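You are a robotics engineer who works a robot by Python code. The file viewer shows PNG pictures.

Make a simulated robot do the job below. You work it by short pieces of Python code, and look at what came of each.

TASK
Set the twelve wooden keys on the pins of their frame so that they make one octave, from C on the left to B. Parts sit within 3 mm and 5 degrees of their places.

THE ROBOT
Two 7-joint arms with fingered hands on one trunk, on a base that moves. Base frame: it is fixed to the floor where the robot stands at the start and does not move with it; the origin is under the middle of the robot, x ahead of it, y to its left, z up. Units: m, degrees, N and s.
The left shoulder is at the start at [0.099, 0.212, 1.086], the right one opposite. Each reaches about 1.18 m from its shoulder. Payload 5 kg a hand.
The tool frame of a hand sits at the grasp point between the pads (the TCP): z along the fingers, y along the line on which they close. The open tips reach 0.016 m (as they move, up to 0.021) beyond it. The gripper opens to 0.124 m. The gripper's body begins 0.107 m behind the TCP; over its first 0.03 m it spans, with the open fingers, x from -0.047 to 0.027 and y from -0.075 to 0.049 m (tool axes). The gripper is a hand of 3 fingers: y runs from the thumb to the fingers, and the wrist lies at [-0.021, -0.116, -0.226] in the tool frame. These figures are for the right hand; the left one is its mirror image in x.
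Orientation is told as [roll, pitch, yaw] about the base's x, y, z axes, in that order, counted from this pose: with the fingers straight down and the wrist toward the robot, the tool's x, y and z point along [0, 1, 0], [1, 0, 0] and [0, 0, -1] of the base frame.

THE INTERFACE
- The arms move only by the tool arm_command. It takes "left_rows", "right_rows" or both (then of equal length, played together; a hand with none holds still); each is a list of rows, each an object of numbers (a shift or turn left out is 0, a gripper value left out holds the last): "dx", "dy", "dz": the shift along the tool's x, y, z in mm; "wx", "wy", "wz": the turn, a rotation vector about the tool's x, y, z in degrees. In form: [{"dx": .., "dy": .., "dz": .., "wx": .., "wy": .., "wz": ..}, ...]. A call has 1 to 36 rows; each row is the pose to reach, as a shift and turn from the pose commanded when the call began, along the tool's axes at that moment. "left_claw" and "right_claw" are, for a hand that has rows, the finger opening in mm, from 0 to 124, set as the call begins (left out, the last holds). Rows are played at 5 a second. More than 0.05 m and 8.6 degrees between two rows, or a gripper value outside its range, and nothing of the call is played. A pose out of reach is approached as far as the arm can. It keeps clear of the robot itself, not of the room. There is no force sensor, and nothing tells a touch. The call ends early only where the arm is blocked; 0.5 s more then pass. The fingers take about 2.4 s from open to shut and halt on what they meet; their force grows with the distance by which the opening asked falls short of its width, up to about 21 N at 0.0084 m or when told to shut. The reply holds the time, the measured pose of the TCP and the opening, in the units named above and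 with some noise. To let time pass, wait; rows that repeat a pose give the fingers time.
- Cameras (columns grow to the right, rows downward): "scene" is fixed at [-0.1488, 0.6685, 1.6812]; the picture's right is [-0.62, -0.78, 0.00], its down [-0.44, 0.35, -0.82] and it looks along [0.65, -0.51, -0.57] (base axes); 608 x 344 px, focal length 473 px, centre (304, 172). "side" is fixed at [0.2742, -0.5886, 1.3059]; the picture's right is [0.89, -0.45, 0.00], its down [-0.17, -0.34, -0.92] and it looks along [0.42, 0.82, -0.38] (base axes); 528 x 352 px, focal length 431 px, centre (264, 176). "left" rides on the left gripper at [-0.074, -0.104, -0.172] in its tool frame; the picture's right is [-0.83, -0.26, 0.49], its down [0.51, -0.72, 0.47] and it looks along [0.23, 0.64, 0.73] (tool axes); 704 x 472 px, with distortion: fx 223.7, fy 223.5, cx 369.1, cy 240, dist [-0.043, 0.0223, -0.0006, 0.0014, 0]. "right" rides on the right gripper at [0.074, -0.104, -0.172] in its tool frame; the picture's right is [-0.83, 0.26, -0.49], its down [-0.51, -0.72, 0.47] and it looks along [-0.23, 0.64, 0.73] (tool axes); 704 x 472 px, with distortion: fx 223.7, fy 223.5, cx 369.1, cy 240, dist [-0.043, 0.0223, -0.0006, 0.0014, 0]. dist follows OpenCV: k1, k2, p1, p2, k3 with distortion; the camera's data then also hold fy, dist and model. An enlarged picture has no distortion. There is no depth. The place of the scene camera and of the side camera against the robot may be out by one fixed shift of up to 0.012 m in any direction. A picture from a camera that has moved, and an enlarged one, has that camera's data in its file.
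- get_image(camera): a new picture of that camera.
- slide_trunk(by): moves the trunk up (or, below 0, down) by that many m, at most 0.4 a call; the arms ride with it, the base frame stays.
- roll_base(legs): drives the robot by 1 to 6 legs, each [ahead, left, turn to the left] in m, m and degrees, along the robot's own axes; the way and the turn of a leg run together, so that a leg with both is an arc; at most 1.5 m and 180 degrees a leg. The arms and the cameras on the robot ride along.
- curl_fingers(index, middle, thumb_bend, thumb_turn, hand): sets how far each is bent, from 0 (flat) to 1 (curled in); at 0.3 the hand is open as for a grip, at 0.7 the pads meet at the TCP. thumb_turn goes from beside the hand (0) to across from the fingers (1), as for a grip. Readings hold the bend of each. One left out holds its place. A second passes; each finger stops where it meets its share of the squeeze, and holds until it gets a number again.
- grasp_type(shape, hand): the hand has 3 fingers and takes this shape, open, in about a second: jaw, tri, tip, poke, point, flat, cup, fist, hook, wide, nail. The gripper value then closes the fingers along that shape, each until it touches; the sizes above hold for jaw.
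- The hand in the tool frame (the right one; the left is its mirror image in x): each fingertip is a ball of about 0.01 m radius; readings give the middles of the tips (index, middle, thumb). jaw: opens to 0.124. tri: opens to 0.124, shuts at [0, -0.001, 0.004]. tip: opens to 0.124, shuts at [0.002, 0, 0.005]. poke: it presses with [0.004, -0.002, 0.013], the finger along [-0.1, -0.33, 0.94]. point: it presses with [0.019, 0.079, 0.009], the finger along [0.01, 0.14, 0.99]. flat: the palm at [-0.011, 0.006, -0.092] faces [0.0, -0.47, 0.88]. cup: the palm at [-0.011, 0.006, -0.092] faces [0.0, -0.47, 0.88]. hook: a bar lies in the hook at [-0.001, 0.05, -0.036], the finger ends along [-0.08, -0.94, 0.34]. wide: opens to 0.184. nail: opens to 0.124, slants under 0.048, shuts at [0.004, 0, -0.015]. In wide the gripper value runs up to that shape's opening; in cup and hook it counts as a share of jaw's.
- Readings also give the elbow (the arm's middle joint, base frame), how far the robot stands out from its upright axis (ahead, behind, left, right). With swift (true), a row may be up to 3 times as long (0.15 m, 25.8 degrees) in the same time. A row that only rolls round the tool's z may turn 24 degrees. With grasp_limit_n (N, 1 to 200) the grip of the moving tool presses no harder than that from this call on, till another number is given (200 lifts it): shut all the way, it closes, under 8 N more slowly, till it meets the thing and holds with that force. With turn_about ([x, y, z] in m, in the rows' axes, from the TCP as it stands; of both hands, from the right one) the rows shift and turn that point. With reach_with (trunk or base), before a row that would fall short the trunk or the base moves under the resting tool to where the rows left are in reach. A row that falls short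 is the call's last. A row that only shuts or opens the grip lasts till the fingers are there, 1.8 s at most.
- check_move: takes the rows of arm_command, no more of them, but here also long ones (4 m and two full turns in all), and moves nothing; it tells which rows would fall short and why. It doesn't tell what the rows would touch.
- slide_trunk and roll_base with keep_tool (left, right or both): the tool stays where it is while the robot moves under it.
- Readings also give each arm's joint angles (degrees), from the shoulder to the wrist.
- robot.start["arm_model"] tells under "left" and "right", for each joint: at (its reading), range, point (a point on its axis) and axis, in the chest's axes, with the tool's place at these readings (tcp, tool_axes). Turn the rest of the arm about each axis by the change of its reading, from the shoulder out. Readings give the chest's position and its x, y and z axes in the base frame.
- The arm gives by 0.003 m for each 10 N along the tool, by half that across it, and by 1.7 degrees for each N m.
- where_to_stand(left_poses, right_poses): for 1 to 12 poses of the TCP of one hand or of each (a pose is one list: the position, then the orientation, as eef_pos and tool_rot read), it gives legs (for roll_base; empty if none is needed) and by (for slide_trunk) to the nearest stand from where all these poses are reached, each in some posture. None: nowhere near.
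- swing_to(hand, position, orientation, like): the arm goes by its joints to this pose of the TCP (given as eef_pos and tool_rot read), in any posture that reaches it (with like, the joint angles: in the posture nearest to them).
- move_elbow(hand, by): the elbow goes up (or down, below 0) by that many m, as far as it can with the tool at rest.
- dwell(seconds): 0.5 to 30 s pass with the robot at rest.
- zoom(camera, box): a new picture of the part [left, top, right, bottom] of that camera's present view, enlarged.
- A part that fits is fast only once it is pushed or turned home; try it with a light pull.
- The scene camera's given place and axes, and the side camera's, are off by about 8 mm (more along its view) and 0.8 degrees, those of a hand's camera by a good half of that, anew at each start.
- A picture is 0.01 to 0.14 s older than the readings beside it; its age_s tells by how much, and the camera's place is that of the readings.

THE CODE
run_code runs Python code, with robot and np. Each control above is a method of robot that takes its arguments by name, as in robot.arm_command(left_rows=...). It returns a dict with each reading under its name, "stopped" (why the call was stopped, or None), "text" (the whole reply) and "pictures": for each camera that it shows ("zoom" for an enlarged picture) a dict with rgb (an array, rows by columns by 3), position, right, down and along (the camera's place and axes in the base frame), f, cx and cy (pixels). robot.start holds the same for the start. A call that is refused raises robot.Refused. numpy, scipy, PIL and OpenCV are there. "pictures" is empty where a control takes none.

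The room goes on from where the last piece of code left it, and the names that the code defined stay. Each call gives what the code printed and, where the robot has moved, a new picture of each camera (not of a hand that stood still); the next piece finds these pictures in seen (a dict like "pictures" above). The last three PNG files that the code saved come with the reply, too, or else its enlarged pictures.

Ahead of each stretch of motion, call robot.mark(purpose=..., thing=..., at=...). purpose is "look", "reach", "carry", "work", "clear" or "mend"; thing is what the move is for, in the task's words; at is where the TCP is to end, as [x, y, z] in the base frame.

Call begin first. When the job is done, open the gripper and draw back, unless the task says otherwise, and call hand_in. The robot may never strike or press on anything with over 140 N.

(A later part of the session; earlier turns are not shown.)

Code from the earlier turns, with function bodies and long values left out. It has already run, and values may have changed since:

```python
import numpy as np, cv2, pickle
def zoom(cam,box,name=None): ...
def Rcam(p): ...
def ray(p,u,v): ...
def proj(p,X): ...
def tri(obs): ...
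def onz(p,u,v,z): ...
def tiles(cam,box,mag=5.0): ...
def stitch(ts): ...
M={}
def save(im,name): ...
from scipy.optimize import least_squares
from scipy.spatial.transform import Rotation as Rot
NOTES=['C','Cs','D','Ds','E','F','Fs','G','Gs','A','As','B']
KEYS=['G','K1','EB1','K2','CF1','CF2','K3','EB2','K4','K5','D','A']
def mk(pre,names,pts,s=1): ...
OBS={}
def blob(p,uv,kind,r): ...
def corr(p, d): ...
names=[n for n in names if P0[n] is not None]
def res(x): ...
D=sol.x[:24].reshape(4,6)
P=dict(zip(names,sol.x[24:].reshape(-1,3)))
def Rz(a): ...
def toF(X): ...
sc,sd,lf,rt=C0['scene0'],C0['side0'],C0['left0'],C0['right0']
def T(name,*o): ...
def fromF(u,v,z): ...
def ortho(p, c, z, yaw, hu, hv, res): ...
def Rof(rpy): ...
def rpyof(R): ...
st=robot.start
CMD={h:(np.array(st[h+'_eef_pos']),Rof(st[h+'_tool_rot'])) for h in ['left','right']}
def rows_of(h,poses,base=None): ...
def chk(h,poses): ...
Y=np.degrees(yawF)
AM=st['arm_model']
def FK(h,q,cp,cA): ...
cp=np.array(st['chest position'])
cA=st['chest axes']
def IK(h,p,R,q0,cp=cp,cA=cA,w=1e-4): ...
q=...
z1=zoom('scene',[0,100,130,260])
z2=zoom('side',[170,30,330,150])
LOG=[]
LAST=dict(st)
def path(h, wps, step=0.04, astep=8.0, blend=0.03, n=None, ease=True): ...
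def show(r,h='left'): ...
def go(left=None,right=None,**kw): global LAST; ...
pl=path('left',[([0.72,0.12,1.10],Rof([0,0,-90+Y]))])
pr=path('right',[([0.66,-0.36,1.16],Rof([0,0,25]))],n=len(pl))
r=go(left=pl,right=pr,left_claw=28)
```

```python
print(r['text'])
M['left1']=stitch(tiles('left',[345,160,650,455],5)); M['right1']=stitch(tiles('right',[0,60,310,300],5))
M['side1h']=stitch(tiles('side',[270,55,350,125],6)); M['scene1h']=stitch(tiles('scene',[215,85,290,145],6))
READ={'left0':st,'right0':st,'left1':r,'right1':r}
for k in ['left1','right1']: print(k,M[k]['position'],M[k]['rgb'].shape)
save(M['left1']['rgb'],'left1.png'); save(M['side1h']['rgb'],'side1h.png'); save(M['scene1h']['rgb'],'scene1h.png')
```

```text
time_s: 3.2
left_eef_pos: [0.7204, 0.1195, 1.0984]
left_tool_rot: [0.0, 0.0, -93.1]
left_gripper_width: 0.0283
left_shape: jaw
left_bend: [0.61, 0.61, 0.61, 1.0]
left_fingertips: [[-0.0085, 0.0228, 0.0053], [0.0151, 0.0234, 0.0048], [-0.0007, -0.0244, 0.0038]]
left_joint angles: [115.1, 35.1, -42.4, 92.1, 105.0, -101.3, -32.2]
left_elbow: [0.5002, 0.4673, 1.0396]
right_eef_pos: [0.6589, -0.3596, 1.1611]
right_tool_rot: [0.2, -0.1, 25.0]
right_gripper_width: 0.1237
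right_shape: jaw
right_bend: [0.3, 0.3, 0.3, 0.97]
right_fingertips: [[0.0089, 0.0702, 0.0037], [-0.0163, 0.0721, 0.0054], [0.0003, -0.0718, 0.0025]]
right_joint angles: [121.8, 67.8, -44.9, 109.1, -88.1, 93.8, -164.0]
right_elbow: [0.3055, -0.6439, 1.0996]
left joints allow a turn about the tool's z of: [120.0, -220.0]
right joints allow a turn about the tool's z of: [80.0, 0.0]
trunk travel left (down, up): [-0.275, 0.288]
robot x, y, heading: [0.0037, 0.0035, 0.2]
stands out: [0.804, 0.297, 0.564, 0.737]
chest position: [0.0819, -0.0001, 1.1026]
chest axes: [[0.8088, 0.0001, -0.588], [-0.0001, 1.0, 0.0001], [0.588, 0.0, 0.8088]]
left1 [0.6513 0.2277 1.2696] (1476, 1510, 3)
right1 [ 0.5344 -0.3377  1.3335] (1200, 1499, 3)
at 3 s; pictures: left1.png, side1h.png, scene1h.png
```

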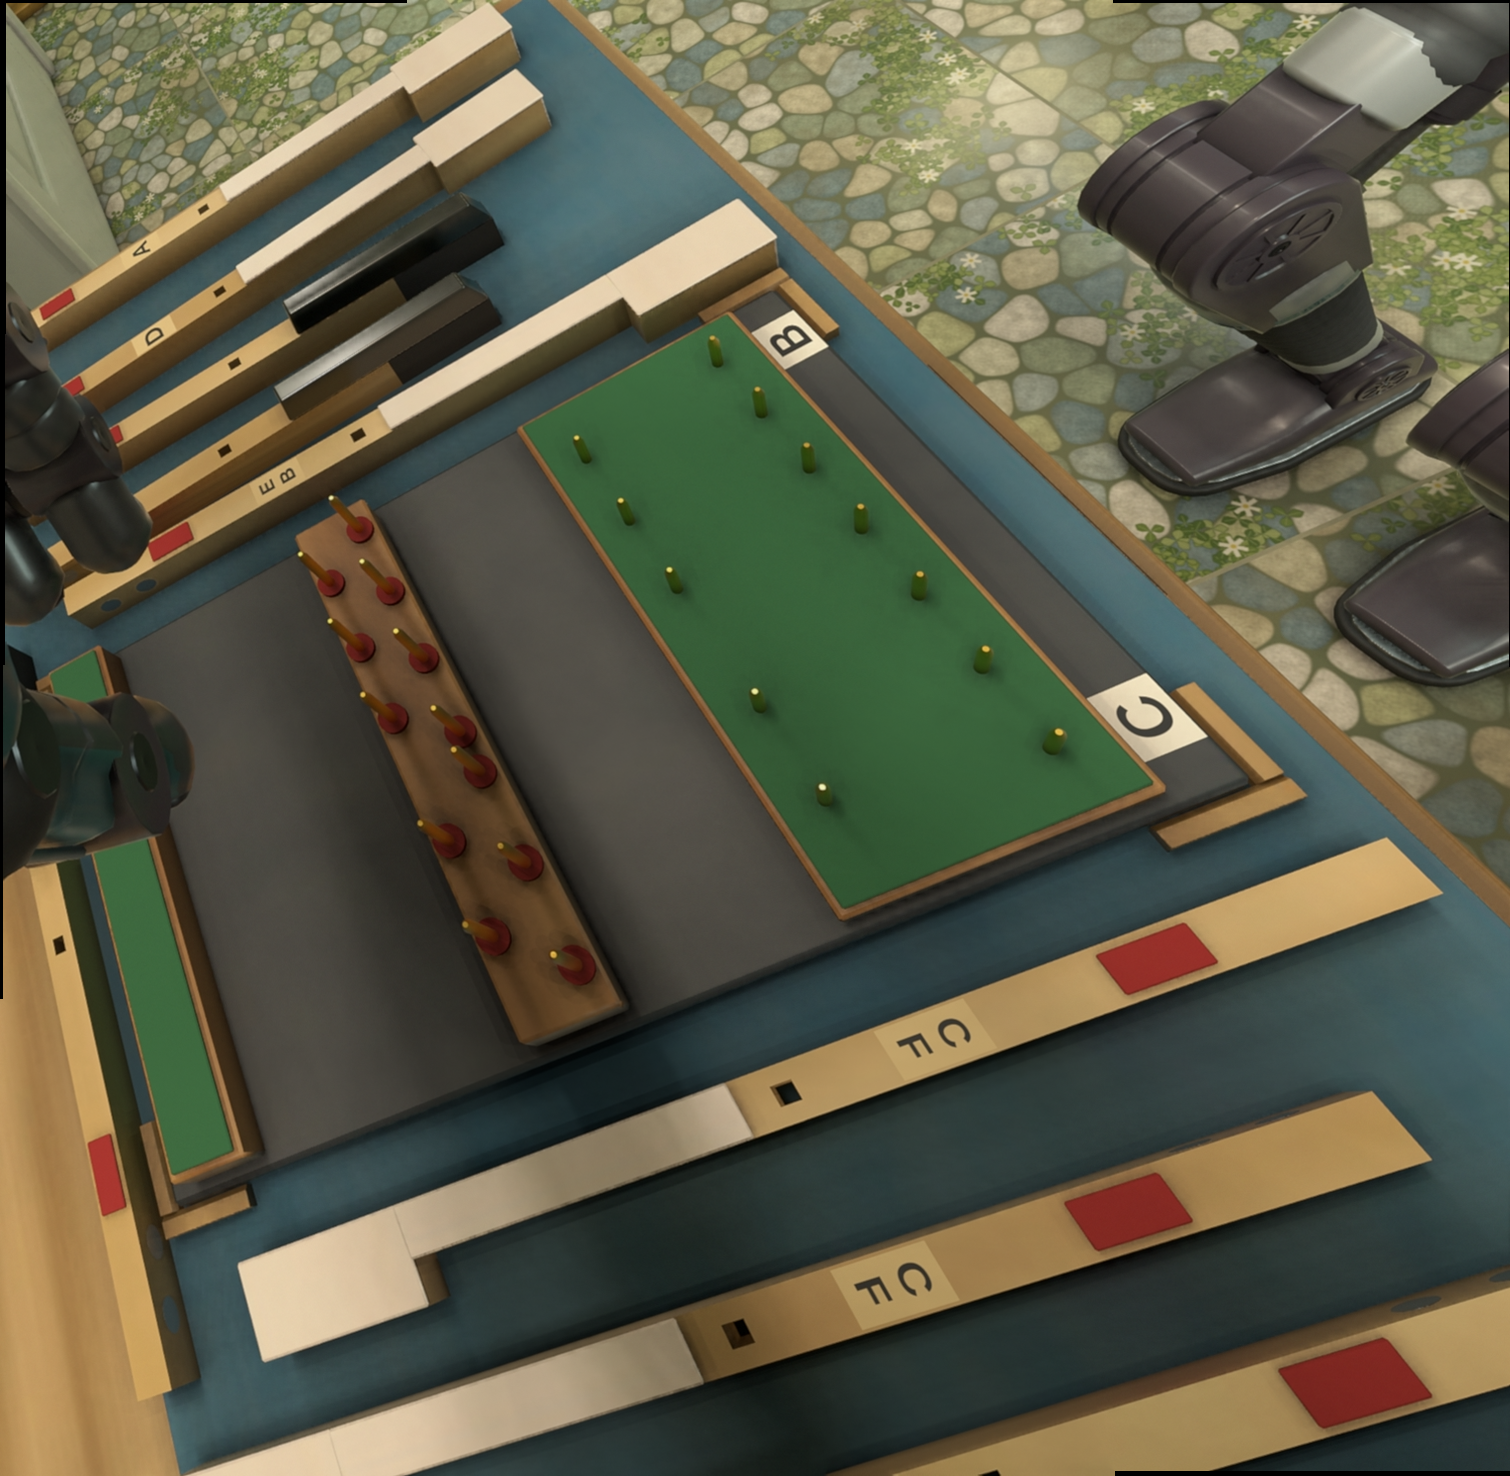

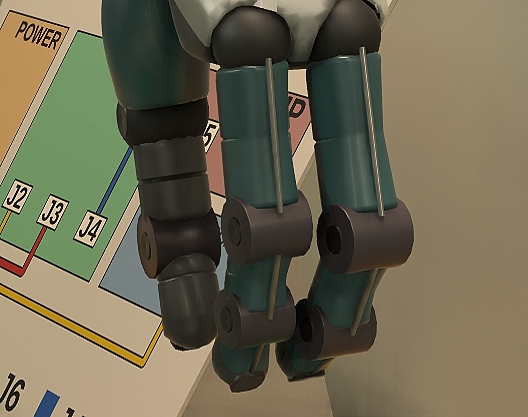

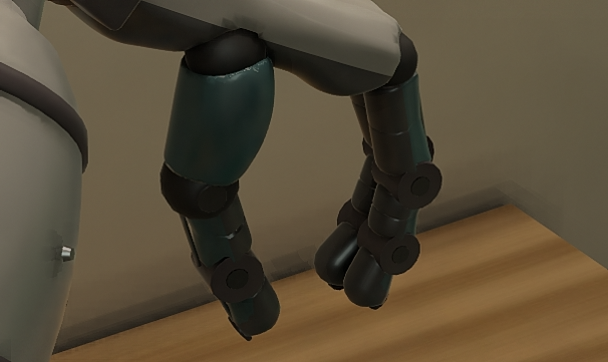

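```python
def pnp(p,obs,PP,d0=None):
    ns=list(obs); X=np.array([PP[n] for n in ns]); U=np.array([obs[n] for n in ns])
    f=lambda d: np.concatenate([(proj(corr(p,d),X)-U).ravel(),d[:3]/0.02,d[3:]/0.05])
    s=least_squares(f,np.zeros(6),loss='soft_l1',f_scale=0.7,x_scale=0.001)
    e=np.linalg.norm(s.fun[:-6].reshape(-1,2),axis=1); return corr(p,s.x),dict(zip(ns,e))
def inside(p,uv,m=12): return m<uv[0]<p['rgb'].shape[1]-m and m<uv[1]<p['rgb'].shape[0]-m
def detect(p,PP,tol=4):
    o={}
    for n,X in PP.items():
        uv=proj(p,X)[0]
        if not inside(p,uv): continue
        k=n[0]; q=blob(p,uv,'t' if k in 'bf' else k,{'r':110,'h':30}.get(k,14))
        if q is not None and np.linalg.norm(q-uv)<tol: o[n]=q
    return o
man={'bC':(553,955),'bB':(331,498),'fC':(1059,733),'fB':(713,338),'hCF2':(786,1092),'hK3':(59,944),'rCF2':(1157,958),'hA':(203,209)}
c1,e=pnp(M['left1'],man,P); print(e)
o=detect(c1,P); c1,e=pnp(c1,o,P); print(len(o),{k:round(v,1) for k,v in e.items()}); OBS['left1']=o
c2=corr(M['right1'],D[3]); im=M['right1']['rgb'].copy()
for n,X in P.items():
    uv=proj(c2,X)[0]; cv2.circle(im,(int(uv[0]),int(uv[1])),3,(0,255,255),-1)
save(im,'right1.png'); zoom('side',[0,0,20,20]);
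```

```text
{'bC': np.float64(0.9238256457721025), 'bB': np.float64(0.47869937867349144), 'fC': np.float64(0.35315949129491986), 'fB': np.float64(1.0682071027275137), 'hCF2': np.float64(0.8850174895735397), 'hK3': np.float64(0.3528225789226172), 'rCF2': np.float64(0.7179216727114801), 'hA': np.float64(0.4792227969411684)}
38 {'bA': np.float64(0.2), 'bAs': np.float64(0.2), 'bB': np.float64(0.1), 'bC': np.float64(0.5), 'bCs': np.float64(0.3), 'bD': np.float64(0.3), 'bDs': np.float64(0.2), 'bE': np.float64(0.2), 'bF': np.float64(0.2), 'bFs': np.float64(0.2), 'bG': np.float64(0.2), 'bGs': np.float64(0.2), 'fA': np.float64(0.2), 'fAs': np.float64(0.4), 'fB': np.float64(0.8), 'fC': np.float64(0.4), 'fCs': np.float64(0.3), 'fD': np.float64(0.4), 'fDs': np.float64(0.5), 'fE': np.float64(0.3), 'fF': np.float64(0.4), 'fFs': np.float64(0.5), 'fG': np.float64(0.6), 'fGs': np.float64(0.4), 'hA': np.float64(0.1), 'hCF1': np.float64(0.0), 'hCF2': np.float64(0.4), 'hD': np.float64(0.1), 'hEB2': np.float64(0.1), 'hK3': np.float64(0.5), 'hK4': np.float64(0.1), 'hK5': np.float64(0.1), 'rA': np.float64(0.3), 'rCF1': np.float64(0.3), 'rCF2': np.float64(0.6), 'rEB2': np.float64(0.4), 'rK2': np.float64(0.6), 'rK3': np.float64(1.4)}
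at 3 s; pictures: right1.png
```

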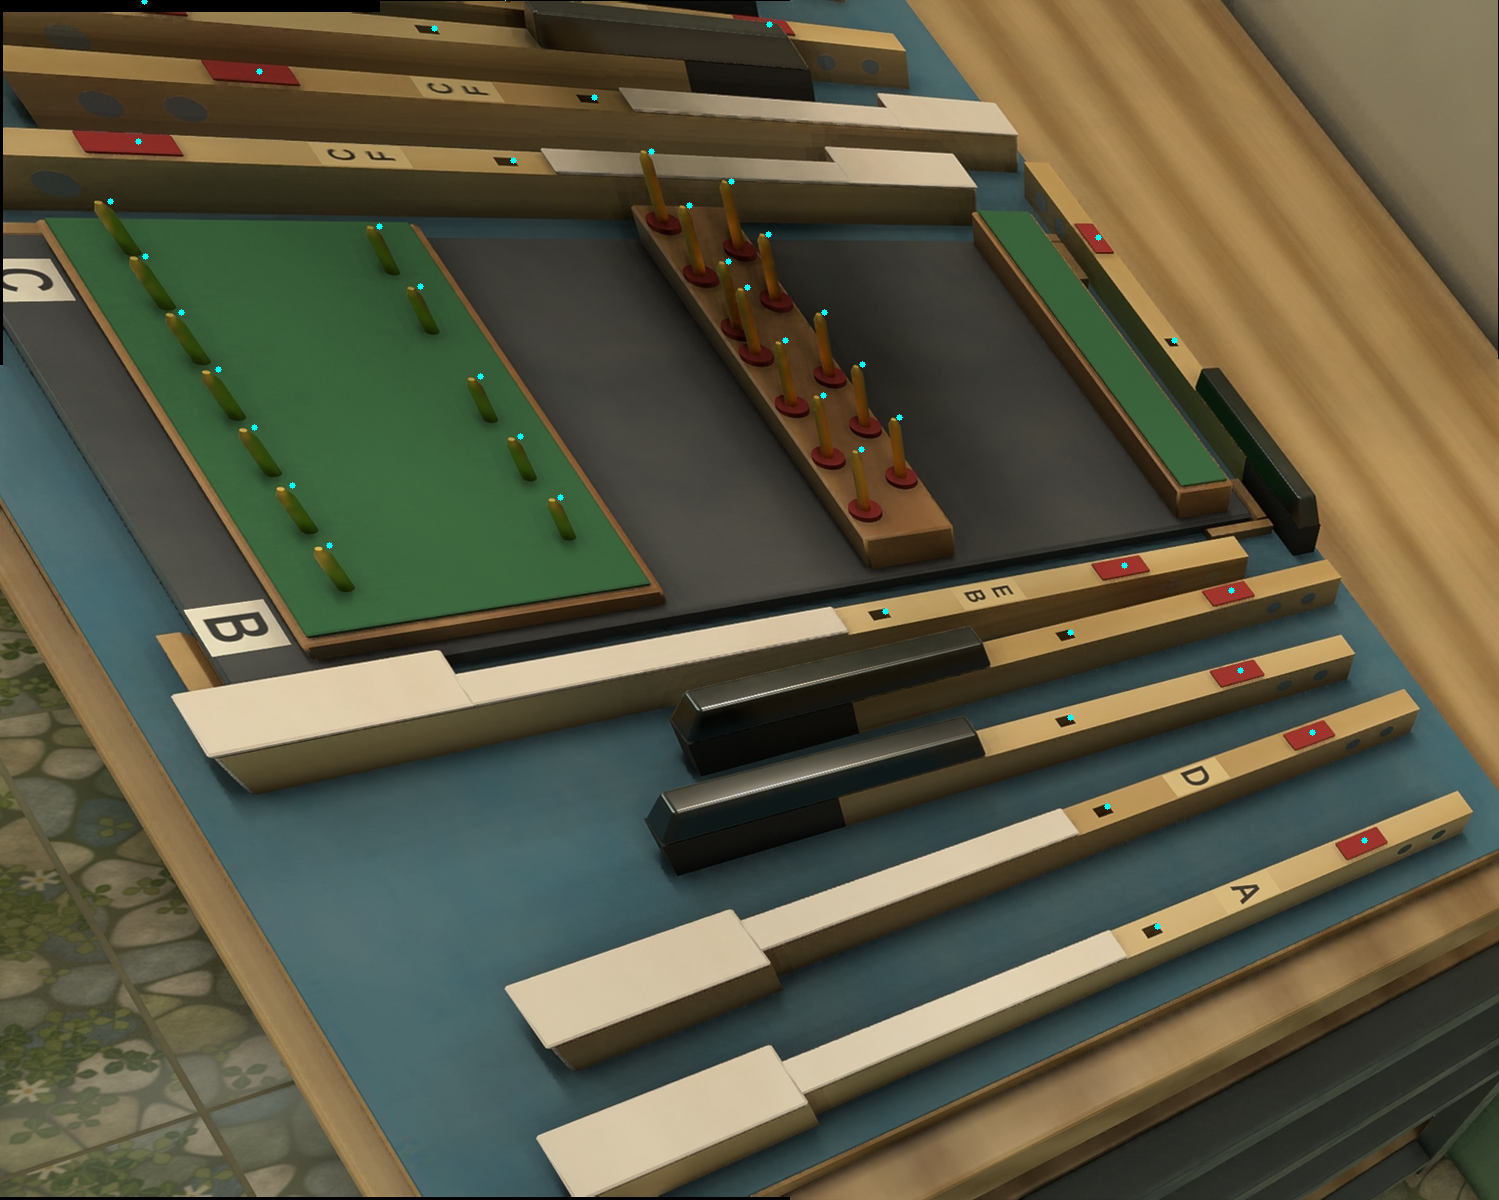

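```python
man={'hA':(1152,930),'hD':(1102,810),'hCF2':(506,161),'rCF2':(129,143),'rA':(1361,843),'rK3':(1094,238),'fB':(318,548),'bC':(645,152)}
c2,e=pnp(c2,man,P); o=detect(c2,{k:v for k,v in P.items() if k[0] in 'hr'}); o.update({k:v for k,v in detect(c2,{k:v for k,v in P.items() if k[0]=='f'},2.5).items()})
c2,e=pnp(c2,o,P); print(len(o),{k:round(float(v),1) for k,v in e.items()}); OBS['right1']={k:v for k,v in o.items() if e[k]<1.5}
def BA():
    global P,DV,HE
    views=list(OBS); nv=len(views)
    def unpack(x):
        he={c:x[6*i:6*i+6] for i,c in enumerate(['scene','side','left','right'])}
        dv={v:x[24+6*i:30+6*i] for i,v in enumerate(views)}
        return he,dv,x[24+6*nv:].reshape(-1,3)
    def res(x):
        he,dv,PP=unpack(x); out=[]
        for c,d in he.items():
            sp,sr=(0.006,0.5) if c[0]=='s' else (0.004,0.35)
            out+= [d[:3]/sp,d[3:]/np.radians(sr)]
        for v in views:
            c=v.rstrip('0123456789'); d=dv[v]
            out+=[d[:3]/(0.0006 if c[0]!='s' else 1e-5),d[3:]/np.radians(0.08 if c[0]!='s' else 1e-3)]
            idx=[i for i,n in enumerate(names) if n in OBS[v]]
            e=(proj(corr(M[v],he[c]+d),PP[idx])-np.array([OBS[v][names[i]] for i in idx])).ravel()/0.5
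            out.append(np.sign(e)*np.sqrt(2*(np.sqrt(1+e*e)-1)))
        hz=PP[[i for i,n in enumerate(names) if n[0]=='h'],2]; out.append((hz-hz.mean())/0.0001)
        return np.concatenate(out)
    s=least_squares(res,np.concatenate([np.zeros(24+6*nv)]+[P[n] for n in names]),x_scale=0.001)
    HE,DV,PP=unpack(s.x); P=dict(zip(names,PP))
    cov=np.linalg.inv(s.jac.T@s.jac); sd_=np.sqrt(np.diag(cov))
    for c,d in HE.items(): print(c,(d[:3]*1000).round(1),np.degrees(d[3:]).round(2))
    for v,d in DV.items():
        if v[0]!='s': print(v,(d[:3]*1000).round(2),np.degrees(d[3:]).round(2))
    i=24+6*nv+3*names.index('bF'); print('bF',P['bF']*1000,'+-',sd_[i:i+3]*1000,'span',np.linalg.norm(P['fC']-P['fB'])*1000)
Pold=dict(P); BA(); print('shift',(P['bF']-Pold['bF'])*1000)
def cam(v,c=None):
    c=c or v.rstrip('0123456789h'); return corr(M[v],HE[c]+DV.get(v,np.zeros(6)))
def tipsW(r,h='left',pose=None):
    p,R=pose or (np.array(r[h+'_eef_pos']),Rof(r[h+'_tool_rot'])); return np.array(r[h+'_fingertips'])@R.T+p
def drawballs(p,T,rad=0.01,s=1):
    im=cv2.resize(p['rgb'],None,fx=s,fy=s,interpolation=cv2.INTER_CUBIC); im=np.clip(im*1.6,0,255).astype(np.uint8)
    for t in T:
        d=t-p['position']; d/=np.linalg.norm(d); a=np.cross(d,[0,0,1.]); a/=np.linalg.norm(a); b=np.cross(d,a)
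        th=np.linspace(0,2*np.pi,40)[:,None]; q=(proj(p,t+rad*(np.cos(th)*a+np.sin(th)*b))+0.5)*s-0.5
        for u,v in q: cv2.circle(im,(int(round(u)),int(round(v))),1,(255,255,0),-1)
    return im
T_=tipsW(r)
save(drawballs(cam('side1h'),T_,s=2)[400:],'t1.png'); save(drawballs(cam('scene1h'),T_,s=2)[350:,300:1000],'t2.png'); save(drawballs(cam('left1'),T_,s=2)[800:1800,:600],'t3.png')
zoom('side',[0,0,20,20]);
```

```text
29 {'hA': 0.1, 'hCF1': 0.3, 'hCF2': 0.2, 'hD': 0.3, 'hEB2': 0.0, 'hK2': 0.1, 'hK3': 0.1, 'hK4': 0.1, 'hK5': 0.1, 'rA': 0.3, 'rCF1': 0.1, 'rCF2': 0.2, 'rD': 0.0, 'rEB2': 0.2, 'rK3': 0.2, 'rK4': 0.4, 'rK5': 0.1, 'fA': 0.3, 'fAs': 0.1, 'fB': 0.2, 'fC': 0.5, 'fCs': 0.6, 'fD': 0.2, 'fDs': 0.4, 'fE': 0.6, 'fF': 0.2, 'fFs': 0.1, 'fG': 0.4, 'fGs': 0.2}
scene [ 6.7  6.4 -4.6] [0.13 0.35 0.24]
side [-1.3  1.6 -6.3] [-0.32 -0.23  0.23]
left [ 5.8 -2.4 -8.8] [ 0.02 -0.54  0.4 ]
right [-1.3 -3.2  6.6] [-0.31  0.38  0.06]
left0 [0.41 0.16 0.4 ] [-0.01 -0.    0.03]
right0 [ 0.04 -0.06 -0.03] [-0.01  0.02 -0.01]
left1 [-0.28 -0.22 -0.6 ] [ 0.01 -0.03 -0.01]
right1 [-0.07 -0.01  0.18] [-0.01  0.    0.01]
bF [687.3081 111.3427 946.7713] +- [0.6642 0.6383 2.5914] span 141.44611037461328
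shift [-0.5227 -3.8944 -2.5999]
at 3 s; pictures: t1.png, t2.png, t3.png
```

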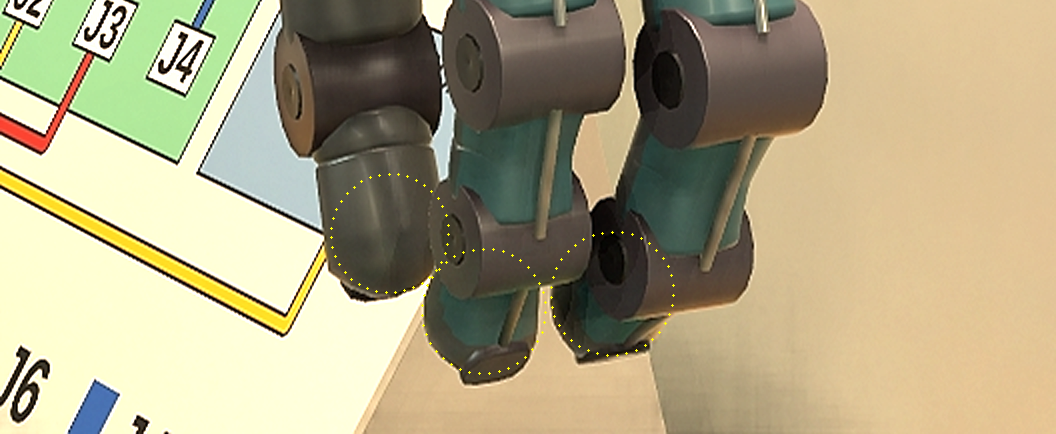

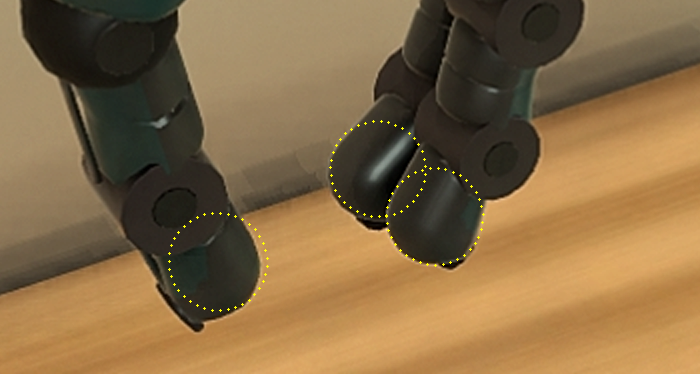

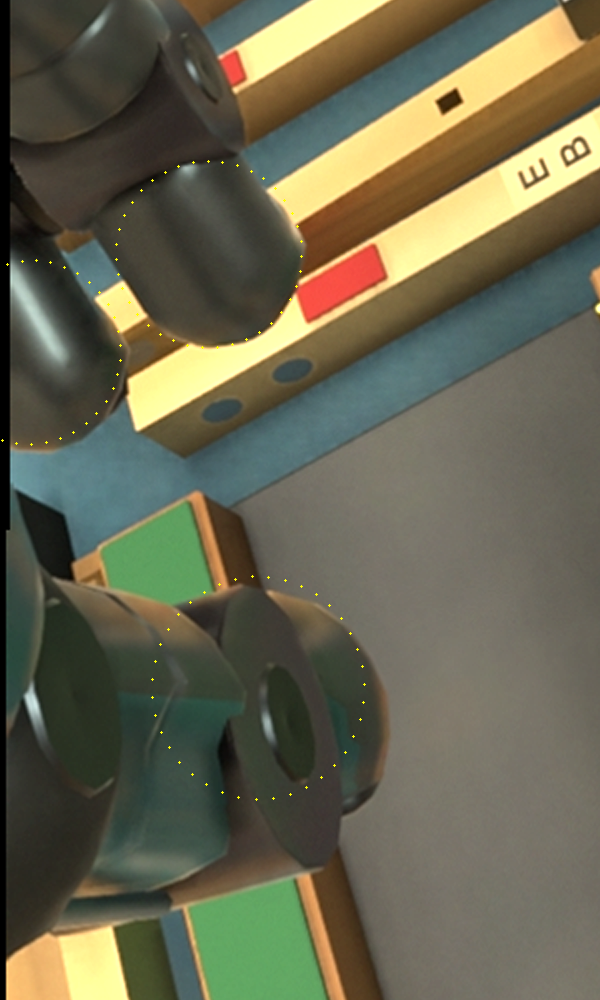

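```python
dv=P['fC']-P['fB']; dv2=P['bC']-P['bB']; yawF=(np.arctan2(dv[1],dv[0])+np.arctan2(dv2[1],dv2[0]))/2-np.pi/2; Y=np.degrees(yawF); print(Y)
sc,sd,lf,rt=cam('scene0'),cam('side0'),cam('left0'),cam('right0'); l1,r1=cam('left1'),cam('right1')
ZT=np.mean([P[n][2] for n in P if n[0]=='h']); print('key top',ZT)
for n in NOTES: print(n,toF(P['b'+n]).round(1),toF(P['f'+n]).round(1))
KY={}
for n in KEYS:
    d=P['r'+n]-P['h'+n] if 'r'+n in P else onz(lf,*OBS['left0']['rG'],ZT+0.0008)-P['h'+n]
    KY[n]=np.arctan2(d[1],d[0]); print(n,toF(P['h'+n]).round(1),round(np.degrees(KY[n])-Y,2),round(np.linalg.norm(d[:2])*1000,2),round(d[2]*1000,2))
T('washer C',(sc,564,413),(sd,665,229),(lf,784,977));T('washer B',(sc,854,294),(sd,862,400),(lf,1365,757),(rt,991*2026/1988,1169*2026/1988))
T('mat FR',(sd,622,1066),(sc,1481,371))
def strip(p,n,dz,u0,u1,hv=16,res=0.2):
    c=P['h'+n][:2]+np.array([np.cos(KY[n]),np.sin(KY[n])])*(u0+u1)/2000
    im=np.ascontiguousarray(np.rot90(ortho(p,c,ZT+dz/1000,KY[n],(u1-u0)/2,hv,res),-1))
    for u in range(int(np.ceil(u0/10))*10,int(u1),10):
        x=int((u-u0)/res); cv2.line(im,(x,0),(x,8),(255,255,255),1); cv2.putText(im,str(u),(x-10,22),0,0.4,(255,255,255),1)
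    return im
ims=[strip(l1,'CF2',0,-170,150),strip(l1,'CF2',1.2,-170,150),strip(rt,'D',0,-170,150),strip(rt,'D',1.2,-170,150),strip(rt,'K5',0,-170,150),strip(rt,'K5',13.8,-170,150),strip(lf,'K2',0,-170,150),strip(lf,'K2',13.8,-170,150)]
save(np.vstack(ims),'strips.png'); zoom('side',[0,0,20,20]);
```

```text
-3.331774529967876
key top 0.909874209941497
C [  0.    0.  946.6] [-133.    -5.   925.7]
Cs [ 18.  -14.4 946.6] [-80.  -14.4 925.7]
D [ -0.  -28.6 946.8] [-132.9  -28.6  925.7]
Ds [ 18.  -42.8 946.7] [-79.9 -42.8 925.8]
E [  0.  -57.2 946.8] [-132.9  -52.1  925.7]
F [ -0.  -70.7 946.8] [-132.9  -75.7  925.7]
Fs [ 18.  -84.1 946.8] [-80.  -84.1 925.8]
G [ -0.  -97.6 946.9] [-132.9  -99.2  925.7]
Gs [  18.  -111.   946.8] [ -80.  -111.   925.8]
A [  -0.  -124.5  946.7] [-132.9 -122.8  925.7]
As [  18.  -138.   946.8] [ -80.  -138.   925.8]
B [  -0.  -151.4  946.8] [-132.9 -146.4  925.8]
G [  0.1 201.2 909.9] -0.02 87.71 0.8
K1 [-27.8 168.5 909.9] 179.99 70.2 0.92
EB1 [  0.  138.2 909.9] 0.0 87.85 0.76
K2 [-28.3 114.  909.9] 181.09 70.15 0.87
CF1 [  5.7  80.4 909.9] 180.0 88.16 0.94
CF2 [-31.8  41.7 909.9] 179.85 88.1 0.84
K3 [164.5 -67.5 909.9] 89.99 70.01 0.66
EB2 [ -14.7 -192.9  909.9] -0.05 87.8 0.81
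K4 [  37.4 -219.3  909.9] 1.85 69.75 0.85
K5 [  18.1 -257.2  909.9] -0.05 69.79 0.78
D [  10.2 -298.9  909.9] 1.89 87.84 0.74
A [   0.  -351.7  909.9] 0.02 87.92 0.74
washer C [691.6 181.6 918.4] [  0.2  -0.2 918.4] [0.2, 0.3, 0.1]
washer B [682.8  30.7 918.4] [   0.1 -151.5  918.4] [0.2, 0.2, 0.1, 0.3]
mat FR [ 485.9 -178.8  890.3] [-184.2 -372.   890.3] [0.3, 0.3]
at 3 s; pictures: strips.png
```

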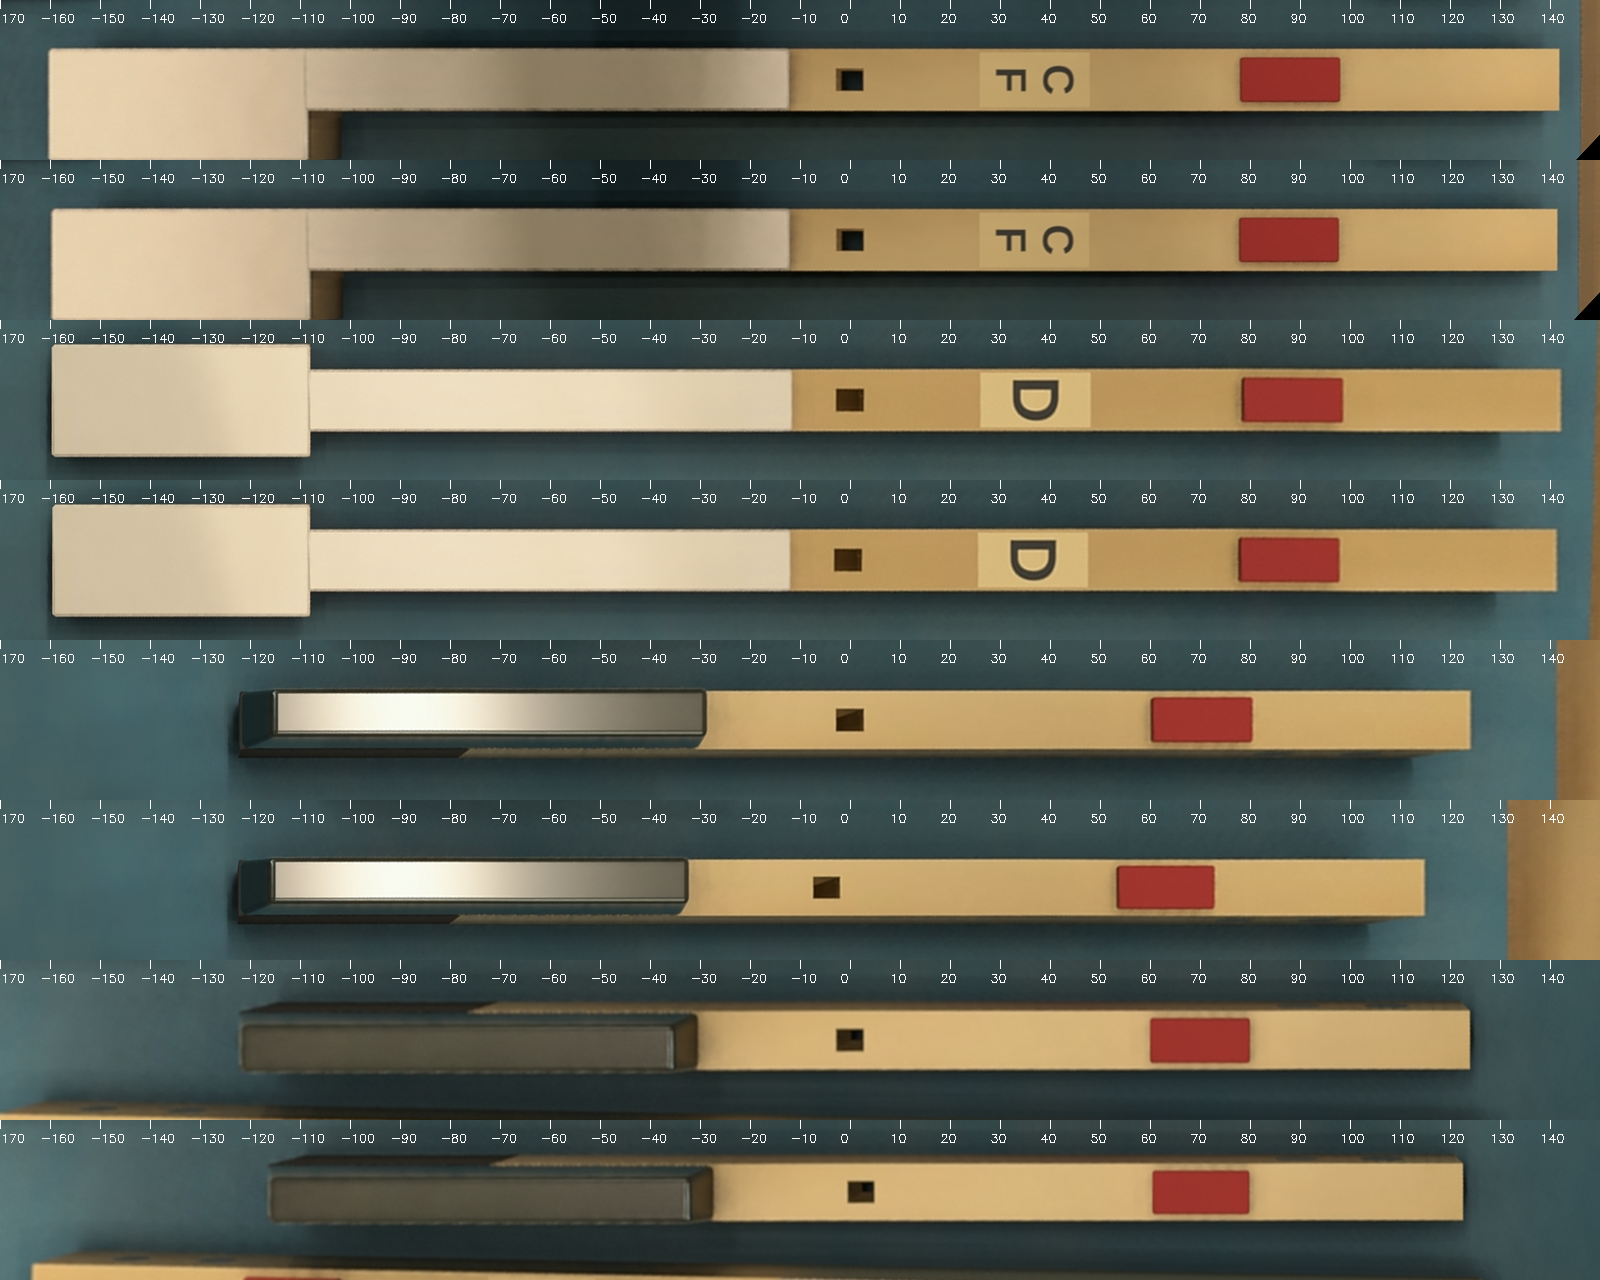

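```python
TYPE={'G':'G','EB1':'E','EB2':'E','CF1':'C','CF2':'C','D':'D','A':'A','K1':'K','K2':'K','K3':'K','K4':'K','K5':'K'}
HOFF={'C':-5.0,'D':0,'E':5.0,'G':-1.65,'A':1.65}
UP,DN,LE,RI,FR,BK=[np.array(v,float) for v in [(0,0,1),(0,0,-1),(0,1,0),(0,-1,0),(-1,0,0),(1,0,0)]]
def rect(u0,u1,v0,v1,w,m=0.8,tag=''):
    return [((u0+m,v0,w),(u1-m,v0,w),[UP],tag),((u0+m,v1,w),(u1-m,v1,w),[UP],tag),((u0,v0+m,w),(u0,v1-m,w),[UP],tag),((u1,v0+m,w),(u1,v1-m,w),[UP],tag)]
def keymodel(t,H=20.0):
    E=rect(-2.75,2.75,-2.25,2.25,0,0.9,'hole')
    if t=='K': a,u0,u1,ur,uf=5.9,-29,124,60,-121
    else: a,u0,u1,ur,uf=6.2,-10,142,78,-105
    for s,n in((1,LE),(-1,RI)):
        E.append(((u0,s*a,0),(u1-1,s*a,0),[UP,n],'top'))
        E.append(((uf,s*a,-H),(u1-1,s*a,-H),[n],'bot'))
        E.append(((u1,s*a,-1),(u1,s*a,-H+1),[n,BK],'tailv'))
    E.append(((u1,-a+1,0),(u1,a-1,0),[UP,BK],'tail'))
    for s,n in((1,LE),(-1,RI)): E.append(((ur+1,s*4.4,0.8),(ur+19,s*4.4,0.8),[-n],'red')); E.append(((ur+1,s*4.4,0),(ur+19,s*4.4,0),[n],'red'))
    for uu,n in((ur,FR),(ur+20,BK)): E.append(((uu,-3.5,0.8),(uu,3.5,0.8),[-n],'redu')); E.append(((uu,-3.5,0),(uu,3.5,0),[n],'redu'))
    B=[((uf-(1 if t=='K' else 3),-a,-H),(u1,a,0))]
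    if t=='K':
        B.append(((-119,-5,0),(-31,5,13.6)))
        for s,n in((1,LE),(-1,RI)): E.append(((-76.5,s*a,-2),(-76.5,s*a,-H+1),[n],'stain'))
    else:
        c=HOFF[t]; B.append(((-158,c-11.15,-H),(-108,c+11.15,1.2)))
        for s,n in((1,LE),(-1,RI)):
            E.append(((-156,c+s*11.15,-H),(-110,c+s*11.15,-H),[n],'hbot'))
            E.append(((-157,c+s*11.0,1.2),(-110,c+s*11.0,1.2),[-n],'hfar'))
            E.append(((-105,s*6.05,1.2),(-14,s*6.05,1.2),[-n],'ifar'))
    return E,B
def sample(E,ds=2.0):
    X,Tn,N1,N2,tags=[],[],[],[],[]
    for a,b,ns,tag in E:
        a,b=np.array(a,float),np.array(b,float); L=np.linalg.norm(b-a); n=max(3,int(L/ds))
        for t in (np.arange(n)+.5)/n: X.append(a+(b-a)*t); Tn.append((b-a)/L); N1.append(ns[0]); N2.append(ns[-1]); tags.append(tag)
    return dict(X=np.array(X)/1000,T=np.array(Tn),N1=np.array(N1),N2=np.array(N2),tag=np.array(tags))
MOD={t:(sample(keymodel(t)[0]),np.array(keymodel(t)[1])/1000) for t in 'CDEGAK'}
POSE={n:(np.array([*P['h'+n][:2],ZT]),Rz(KY[n])) for n in KEYS}
FP=(fromF(0,0,0),Rz(yawF))
FBOX=np.array([((-10,-163,896),(28,11.5,916.3)),((114,-163,896),(139,11.5,917.5)),((-147,-163,896),(-66,11.5,907))])/1000
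def occluded(X,c,boxes,balls=()):
    occ=np.zeros(len(X),bool)
    for (p,R),Bs in boxes:
        o=(X-p)@R; d=(c-X)@R; d=d/np.linalg.norm(d,axis=1,keepdims=True); d[np.abs(d)<1e-9]=1e-9
        for lo,hi in Bs:
            t1=(lo+2e-4-o)/d; t2=(hi-2e-4-o)/d; tn=np.minimum(t1,t2).max(1); tf=np.maximum(t1,t2).min(1)
            occ|=(tf>np.maximum(tn,0)+1e-4)&(tf>0.0015)
    d=c-X; d=d/np.linalg.norm(d,axis=1,keepdims=True)
    for b,rad in balls:
        t=np.maximum(((b-X)*d).sum(1),0); occ|=np.linalg.norm(X+d*t[:,None]-b,axis=1)<rad
    return occ
def measure(p,S,pose,win,boxes,balls=(),gmin=4.0):
    X=S['X']@pose[1].T+pose[0]; c=np.array(p['position']); V=c-X; V/=np.linalg.norm(V,axis=1,keepdims=True)
    vis=(np.maximum((V*(S['N1']@pose[1].T)).sum(1),(V*(S['N2']@pose[1].T)).sum(1))>0.12)&~occluded(X,c,boxes,balls)&((X-c)@p['along']>0.03)
    u=proj(p,X); t=proj(p,X+0.001*S['T']@pose[1].T)-u; sc_=np.linalg.norm(t,axis=1,keepdims=True); t/=sc_; n=np.stack([-t[:,1],t[:,0]],1)
    pxmm=p['f']/((X-c)@p['along'])/1000; w=int(np.ceil(max(2.5,win*np.median(pxmm))))
    Hh,Ww=p['rgb'].shape[:2]; vis&=(u[:,0]>w+4)&(u[:,0]<Ww-w-4)&(u[:,1]>w+4)&(u[:,1]<Hh-w-4)
    i=np.nonzero(vis)[0]
    if len(i)==0: return i,u[i],n[i]
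    if 'flt' not in p: p['flt']=cv2.GaussianBlur(np.sqrt(p['rgb'].astype(np.float32)/255)*255,(0,0),0.8)
    ss=np.arange(-w-1,w+1.01,0.5); prof=0
    for k in (-0.6,-0.3,0,0.3,0.6):
        q=(u[i,None]+ss[None,:,None]*n[i,None]+k*(t*sc_)[i,None]).astype(np.float32)
        prof=prof+cv2.remap(p['flt'],q[...,0],q[...,1],cv2.INTER_LINEAR)/5
    prof=prof**2/255
    g=np.linalg.norm(prof[:,2:]-prof[:,:-2],axis=2)/np.sqrt((prof[:,1:-1].mean(2)+10)/100); s2=ss[1:-1]
    pk=(g[:,1:-1]>=g[:,:-2])&(g[:,1:-1]>g[:,2:]); sc2=np.where(pk,g[:,1:-1]*np.exp(-0.5*(s2[1:-1]/w)**2),0)
    j=sc2.argmax(1)+1; a=np.arange(len(i)); g0,g1,g2=g[a,j-1],g[a,j],g[a,j+1]
    off=s2[j]+0.25*(g0-g2)/np.minimum(g0-2*g1+g2,-1e-6); ok=(sc2.max(1)>gmin)&(prof.max(2).min(1)>1)
    return i[ok],(u[i]+off[:,None]*n[i])[ok],n[i][ok]
def pmove(pose,d): return (pose[0]+d[:3],Rot.from_rotvec(d[3:]).as_matrix()@pose[1])
def allboxes(over={}): return [((over.get(n,POSE[n])),MOD[TYPE[n]][1]) for n in KEYS]+[(FP,FBOX)]
def fitkey(n,pics,pose=None,wins=(2.0,1.2,0.7,0.5),balls=(),prior=(0.005,3),verbose=True):
    S=MOD[TYPE[n]][0]; pose=pose or POSE[n]
    for win in wins:
        ms=[measure(p,S,pose,win,allboxes({n:pose}),balls) for p in pics]
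        def f(d,split=False):
            q=pmove(pose,d); out=[((proj(p,S['X'][i]@q[1].T+q[0])-u)*nn).sum(1) if len(i) else np.zeros(0) for p,(i,u,nn) in zip(pics,ms)]
            return out if split else np.concatenate(out+[d[:3]/prior[0],d[3:]/np.radians(prior[1])])
        s=least_squares(f,np.zeros(6),loss='cauchy',f_scale=max(0.7,win),x_scale=0.001); es=f(s.x,True); pose=pmove(pose,s.x)
    if verbose: print(n,'n/med px',[(len(e),round(float(np.median(np.abs(e))),2)) for e in es if len(e)])
    return pose,ms,es
def desc(pose): 
    e=Rot.from_matrix(Rz(-yawF)@pose[1]).as_euler('xyz',degrees=True); return f"hole uvz {toF(pose[0]).round(2)} roll {e[0]:.2f} pitch {e[1]:.2f} yaw {e[2]:.2f}"
for n in ['A','D','EB2','K5','K4','CF2','CF1','K2','G','K3']:
    ps,ms,es=fitkey(n,[sd,rt,lf,l1,r1,sc]); print('   ',desc(ps))
```

```text
A n/med px [(308, 1.0), (343, 0.2), (58, 0.17), (352, 0.53), (409, 0.31), (412, 0.54)]
    hole uvz [   0.06 -351.71  910.33] roll -0.40 pitch 0.17 yaw 0.01
D n/med px [(366, 0.85), (173, 0.14), (211, 0.6), (332, 0.48), (414, 0.3), (412, 0.36)]
    hole uvz [  10.27 -298.87  910.25] roll -0.46 pitch 0.15 yaw 1.92
EB2 n/med px [(286, 0.47), (412, 0.51), (327, 0.42), (402, 0.36), (320, 0.39), (393, 0.3)]
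    hole uvz [ -14.69 -192.88  910.26] roll -0.86 pitch 0.15 yaw -0.07
K5 n/med px [(314, 0.82), (187, 0.09), (275, 0.37), (226, 0.51), (330, 0.53), (276, 0.46)]
    hole uvz [  18.09 -257.19  910.08] roll -1.80 pitch 0.05 yaw -0.05
K4 n/med px [(252, 0.38), (330, 0.19), (314, 0.29), (186, 0.45), (330, 0.28), (238, 0.17)]
    hole uvz [  37.43 -219.27  910.04] roll 0.64 pitch 0.05 yaw 1.83
CF2 n/med px [(348, 0.51), (142, 1.36), (167, 0.34), (173, 0.25), (333, 0.63), (419, 0.27)]
    hole uvz [-31.72  41.65 910.23] roll 0.30 pitch 0.20 yaw 179.86
CF1 n/med px [(280, 0.4), (127, 1.41), (167, 0.36), (167, 0.13), (266, 0.39), (415, 0.26)]
    hole uvz [  5.73  80.38 910.19] roll 0.35 pitch 0.18 yaw 180.00
K2 n/med px [(224, 0.38), (41, 0.66), (168, 0.11), (173, 0.14), (92, 0.42), (340, 0.32)]
    hole uvz [-28.34 113.97 910.1 ] roll -0.55 pitch 0.17 yaw -178.88
G n/med px [(214, 0.35), (59, 1.46), (414, 0.19), (327, 0.31)]
    hole uvz [  0.02 201.17 910.27] roll 0.62 pitch 0.13 yaw 0.01
K3 n/med px [(218, 0.55), (300, 0.27), (325, 0.23), (290, 0.2), (311, 0.29), (234, 0.36)]
    hole uvz [164.47 -67.46 909.98] roll -2.27 pitch -0.04 yaw 90.07
at 3 s; pictures: none, as the robot has not moved
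```

```python
from collections import defaultdict
acc=defaultdict(list)
for n in KEYS:
    S=MOD[TYPE[n]][0]; pose=POSE[n]
    for p in [sd,rt,lf,l1,r1,sc]:
        i,u,nn=measure(p,S,pose,0.9,allboxes())
        if not len(i): continue
        X=S['X'][i]@pose[1].T+pose[0]; e=((u-proj(p,X))*nn).sum(1)
        J=np.stack([((proj(p,X+0.001*pose[1][:,k])-proj(p,X))*nn).sum(1) for k in range(3)],1)
        for k,ii in enumerate(i):
            tag=S['tag'][ii]; x=S['X'][ii]*1000
            c=HOFF.get(TYPE[n],0) if tag in('hbot','hfar') else 0
            J[k,1]*=np.sign(x[1]-c)
            if tag in('red','redu'): tag+='%.0f'%(x[2]*10)
            if tag.startswith('redu'): J[k,0]*=np.sign(x[0]-(70 if TYPE[n]=='K' else 88))
            if tag=='hole': J[k,0]*=np.sign(x[0])
            if tag=='bot': tag+='%d'%(np.floor(x[0]/60))
            acc[('K' if TYPE[n]=='K' else 'W',tag)].append([*J[k],e[k]])
for k in sorted(acc):
    A=np.array(acc[k]); s=least_squares(lambda x:np.concatenate([A[:,:3]@x-A[:,3],x*0.5]),np.zeros(3),loss='cauchy',f_scale=0.5)
    print(k,len(A),s.x.round(2),round(float(np.median(np.abs(s.fun))),2))
```

```text
('K', 'bot-1') 419 [ 0.   -0.14  0.94] 0.17
('K', 'bot-2') 437 [ 0.   -0.17  0.91] 0.25
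('K', 'bot0') 498 [ 0.   -0.08  1.07] 0.15
('K', 'bot1') 463 [ 0.   -0.06  1.04] 0.16
('K', 'bot2') 36 [ 0.   -0.2   0.88] 0.14
('K', np.str_('hole')) 300 [-0.07 -0.08  0.02] 0.11
('K', 'red0') 196 [0.   0.14 0.29] 0.11
('K', 'red8') 201 [ 0.   -0.04  0.56] 0.27
('K', 'redu0') 57 [0.07 0.   0.35] 0.12
('K', 'redu8') 61 [-0.1   0.    0.42] 0.1
('K', np.str_('stain')) 147 [ 0.45 -0.08  0.  ] 0.12
('K', np.str_('tail')) 88 [0.   0.   0.07] 0.12
('K', np.str_('tailv')) 210 [-0.07 -0.14  0.  ] 0.14
('K', np.str_('top')) 3647 [ 0.   -0.01  0.01] 0.13
('W', 'bot-1') 626 [ 0.   -0.09  0.93] 0.13
('W', 'bot-2') 459 [ 0.   -0.08  0.9 ] 0.2
('W', 'bot0') 613 [ 0.   -0.05  1.01] 0.08
('W', 'bot1') 600 [ 0.   -0.08  0.99] 0.11
('W', 'bot2') 227 [ 0.   -0.3   0.52] 0.25
('W', np.str_('hbot')) 496 [0.   0.06 0.96] 0.27
('W', np.str_('hfar')) 642 [0.   0.05 0.49] 0.26
('W', np.str_('hole')) 384 [-0.06 -0.06  0.03] 0.14
('W', np.str_('ifar')) 1275 [0.   0.02 0.55] 0.16
('W', 'red0') 215 [0.   0.05 0.2 ] 0.11
('W', 'red8') 258 [0.   0.   0.52] 0.26
('W', 'redu0') 80 [0.04 0.   0.36] 0.13
('W', 'redu8') 79 [-0.13 -0.    0.47] 0.09
('W', np.str_('tail')) 150 [-0.01  0.    0.13] 0.2
('W', np.str_('tailv')) 240 [-0.07 -0.03  0.  ] 0.14
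('W', np.str_('top')) 4722 [0.   0.04 0.02] 0.14
at 3 s; pictures: none, as the robot has not moved
```

```python
def keymodel(t,H=19.0):
    E=rect(-2.7,2.7,-2.2,2.2,0,0.9,'hole')
    if t=='K': a,u0,u1,ur,uf=5.88,-29,124,60,-121
    else: a,u0,u1,ur,uf=6.22,-10,142,78,-105
    for s,n in((1,LE),(-1,RI)):
        E.append(((u0,s*a,0),(u1-1,s*a,0),[UP,n],'top'))
        E.append(((uf,s*(a-.08),-H),(u1-1,s*(a-.08),-H),[n],'bot'))
        E.append(((u1-.05,s*(a-.05),-1),(u1-.05,s*(a-.05),-H+1),[n,BK],'tailv'))
    E.append(((u1,-a+1,0.1),(u1,a-1,0.1),[UP,BK],'tail'))
    for s,n in((1,LE),(-1,RI)): E.append(((ur+1,s*4.4,1.33),(ur+19,s*4.4,1.33),[-n],'red')); E.append(((ur+1,s*4.5,0.25),(ur+19,s*4.5,0.25),[n],'red'))
    for uu,n in((ur,FR),(ur+20,BK)): E.append(((uu-.1*n[0],-3.5,1.25),(uu-.1*n[0],3.5,1.25),[-n],'redu')); E.append(((uu+.05*n[0],-3.5,0.35),(uu+.05*n[0],3.5,0.35),[n],'redu'))
    B=[((uf-(1 if t=='K' else 3),-a,-H),(u1,a,0))]
    if t=='K':
        B.append(((-119,-5,0),(-31,5,13.6)))
        for s,n in((1,LE),(-1,RI)): E.append(((-76.05,s*(a-.08),-2),(-76.05,s*(a-.08),-H+1),[n],'stain'))
    else:
        c=HOFF[t]; B[0]=((-108,-a,-H),(u1,a,0)); B.append(((-108,-a,0),(-12,a,1.8))); B.append(((-158,c-11.15,-H),(-108,c+11.15,1.8)))
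        for s,n in((1,LE),(-1,RI)):
            E.append(((-156,c+s*11.2,-H),(-110,c+s*11.2,-H),[n],'hbot'))
            E.append(((-157,c+s*11.05,1.7),(-110,c+s*11.05,1.7),[-n],'hfar'))
            E.append(((-105,s*6.07,1.75),(-14,s*6.07,1.75),[-n],'ifar'))
    return E,B
MOD={t:(sample(keymodel(t)[0]),np.array(keymodel(t)[1])/1000) for t in 'CDEGAK'}
for n in KEYS:
    ps,ms,es=fitkey(n,[sd,rt,lf,l1,r1,sc]); print('   ',desc(ps))
    e=Rot.from_matrix(ps[1]).as_euler('xyz'); POSE[n]=(np.array([*ps[0][:2],ZT]),Rz(e[2]))
for n in ['D','EB2','K5','CF2']:
    ps,ms,es=fitkey(n,[sd,l1],pose=pmove(POSE[n],np.array([.001,-.001,.001,0.02,0.005,0.005])),wins=(3,2,1.2,.7,.5)); print('   ',desc(ps))
```

```text
G n/med px [(214, 0.18), (58, 1.86), (413, 0.12), (326, 0.09)]
    hole uvz [  0.04 201.18 909.93] roll 0.10 pitch 0.03 yaw -0.00
K1 n/med px [(196, 0.09), (324, 0.16), (333, 0.1)]
    hole uvz [-27.74 168.47 909.91] roll -0.11 pitch 0.04 yaw 180.00
EB1 n/med px [(153, 0.2), (105, 1.16), (412, 0.23), (113, 0.37), (404, 0.07)]
    hole uvz [  0.02 138.24 909.89] roll 0.29 pitch 0.06 yaw -0.03
K2 n/med px [(221, 0.18), (41, 0.52), (177, 0.16), (173, 0.1), (92, 0.16), (337, 0.09)]
    hole uvz [-28.29 113.97 909.8 ] roll 0.08 pitch -0.06 yaw -178.88
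CF1 n/med px [(278, 0.25), (126, 1.13), (167, 0.28), (166, 0.11), (323, 0.28), (414, 0.08)]
    hole uvz [  5.75  80.38 909.81] roll 0.14 pitch -0.01 yaw 179.99
CF2 n/med px [(347, 0.19), (143, 0.77), (167, 0.25), (173, 0.19), (333, 0.14), (418, 0.08)]
    hole uvz [-31.7   41.62 909.82] roll 0.04 pitch -0.00 yaw 179.83
K3 n/med px [(219, 0.25), (299, 0.3), (324, 0.19), (290, 0.12), (323, 0.11), (231, 0.12)]
    hole uvz [164.42 -67.49 909.91] roll -0.44 pitch 0.04 yaw 90.01
EB2 n/med px [(285, 0.07), (413, 0.09), (326, 0.11), (401, 0.17), (334, 0.1), (393, 0.09)]
    hole uvz [ -14.7  -192.91  909.88] roll -0.05 pitch -0.03 yaw -0.03
K4 n/med px [(269, 0.07), (329, 0.12), (317, 0.07), (197, 0.17), (329, 0.1), (235, 0.1)]
    hole uvz [  37.36 -219.28  909.91] roll -0.04 pitch -0.03 yaw 1.83
K5 n/med px [(328, 0.07), (173, 0.09), (274, 0.06), (230, 0.21), (329, 0.09), (275, 0.11)]
    hole uvz [  18.02 -257.17  909.9 ] roll -0.08 pitch -0.03 yaw -0.03
D n/med px [(364, 0.1), (173, 0.09), (210, 0.11), (330, 0.12), (413, 0.11), (412, 0.11)]
    hole uvz [  10.25 -298.88  909.89] roll -0.04 pitch -0.02 yaw 1.93
A n/med px [(308, 0.15), (250, 0.16), (87, 0.11), (349, 0.19), (408, 0.16), (411, 0.11)]
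    hole uvz [   0.05 -351.7   909.91] roll 0.14 pitch -0.03 yaw 0.01
D n/med px [(362, 0.08), (330, 0.11)]
    hole uvz [  10.24 -298.88  909.88] roll -0.14 pitch -0.04 yaw 1.95
EB2 n/med px [(285, 0.07), (401, 0.14)]
    hole uvz [ -14.68 -192.89  909.88] roll 0.02 pitch -0.03 yaw -0.02
K5 n/med px [(328, 0.05), (229, 0.19)]
    hole uvz [  18.01 -257.16  909.89] roll -0.18 pitch -0.04 yaw -0.00
CF2 n/med px [(348, 0.08), (173, 0.15)]
    hole uvz [-31.71  41.66 909.89] roll -0.10 pitch 0.04 yaw 179.87
at 3 s; pictures: none, as the robot has not moved
```

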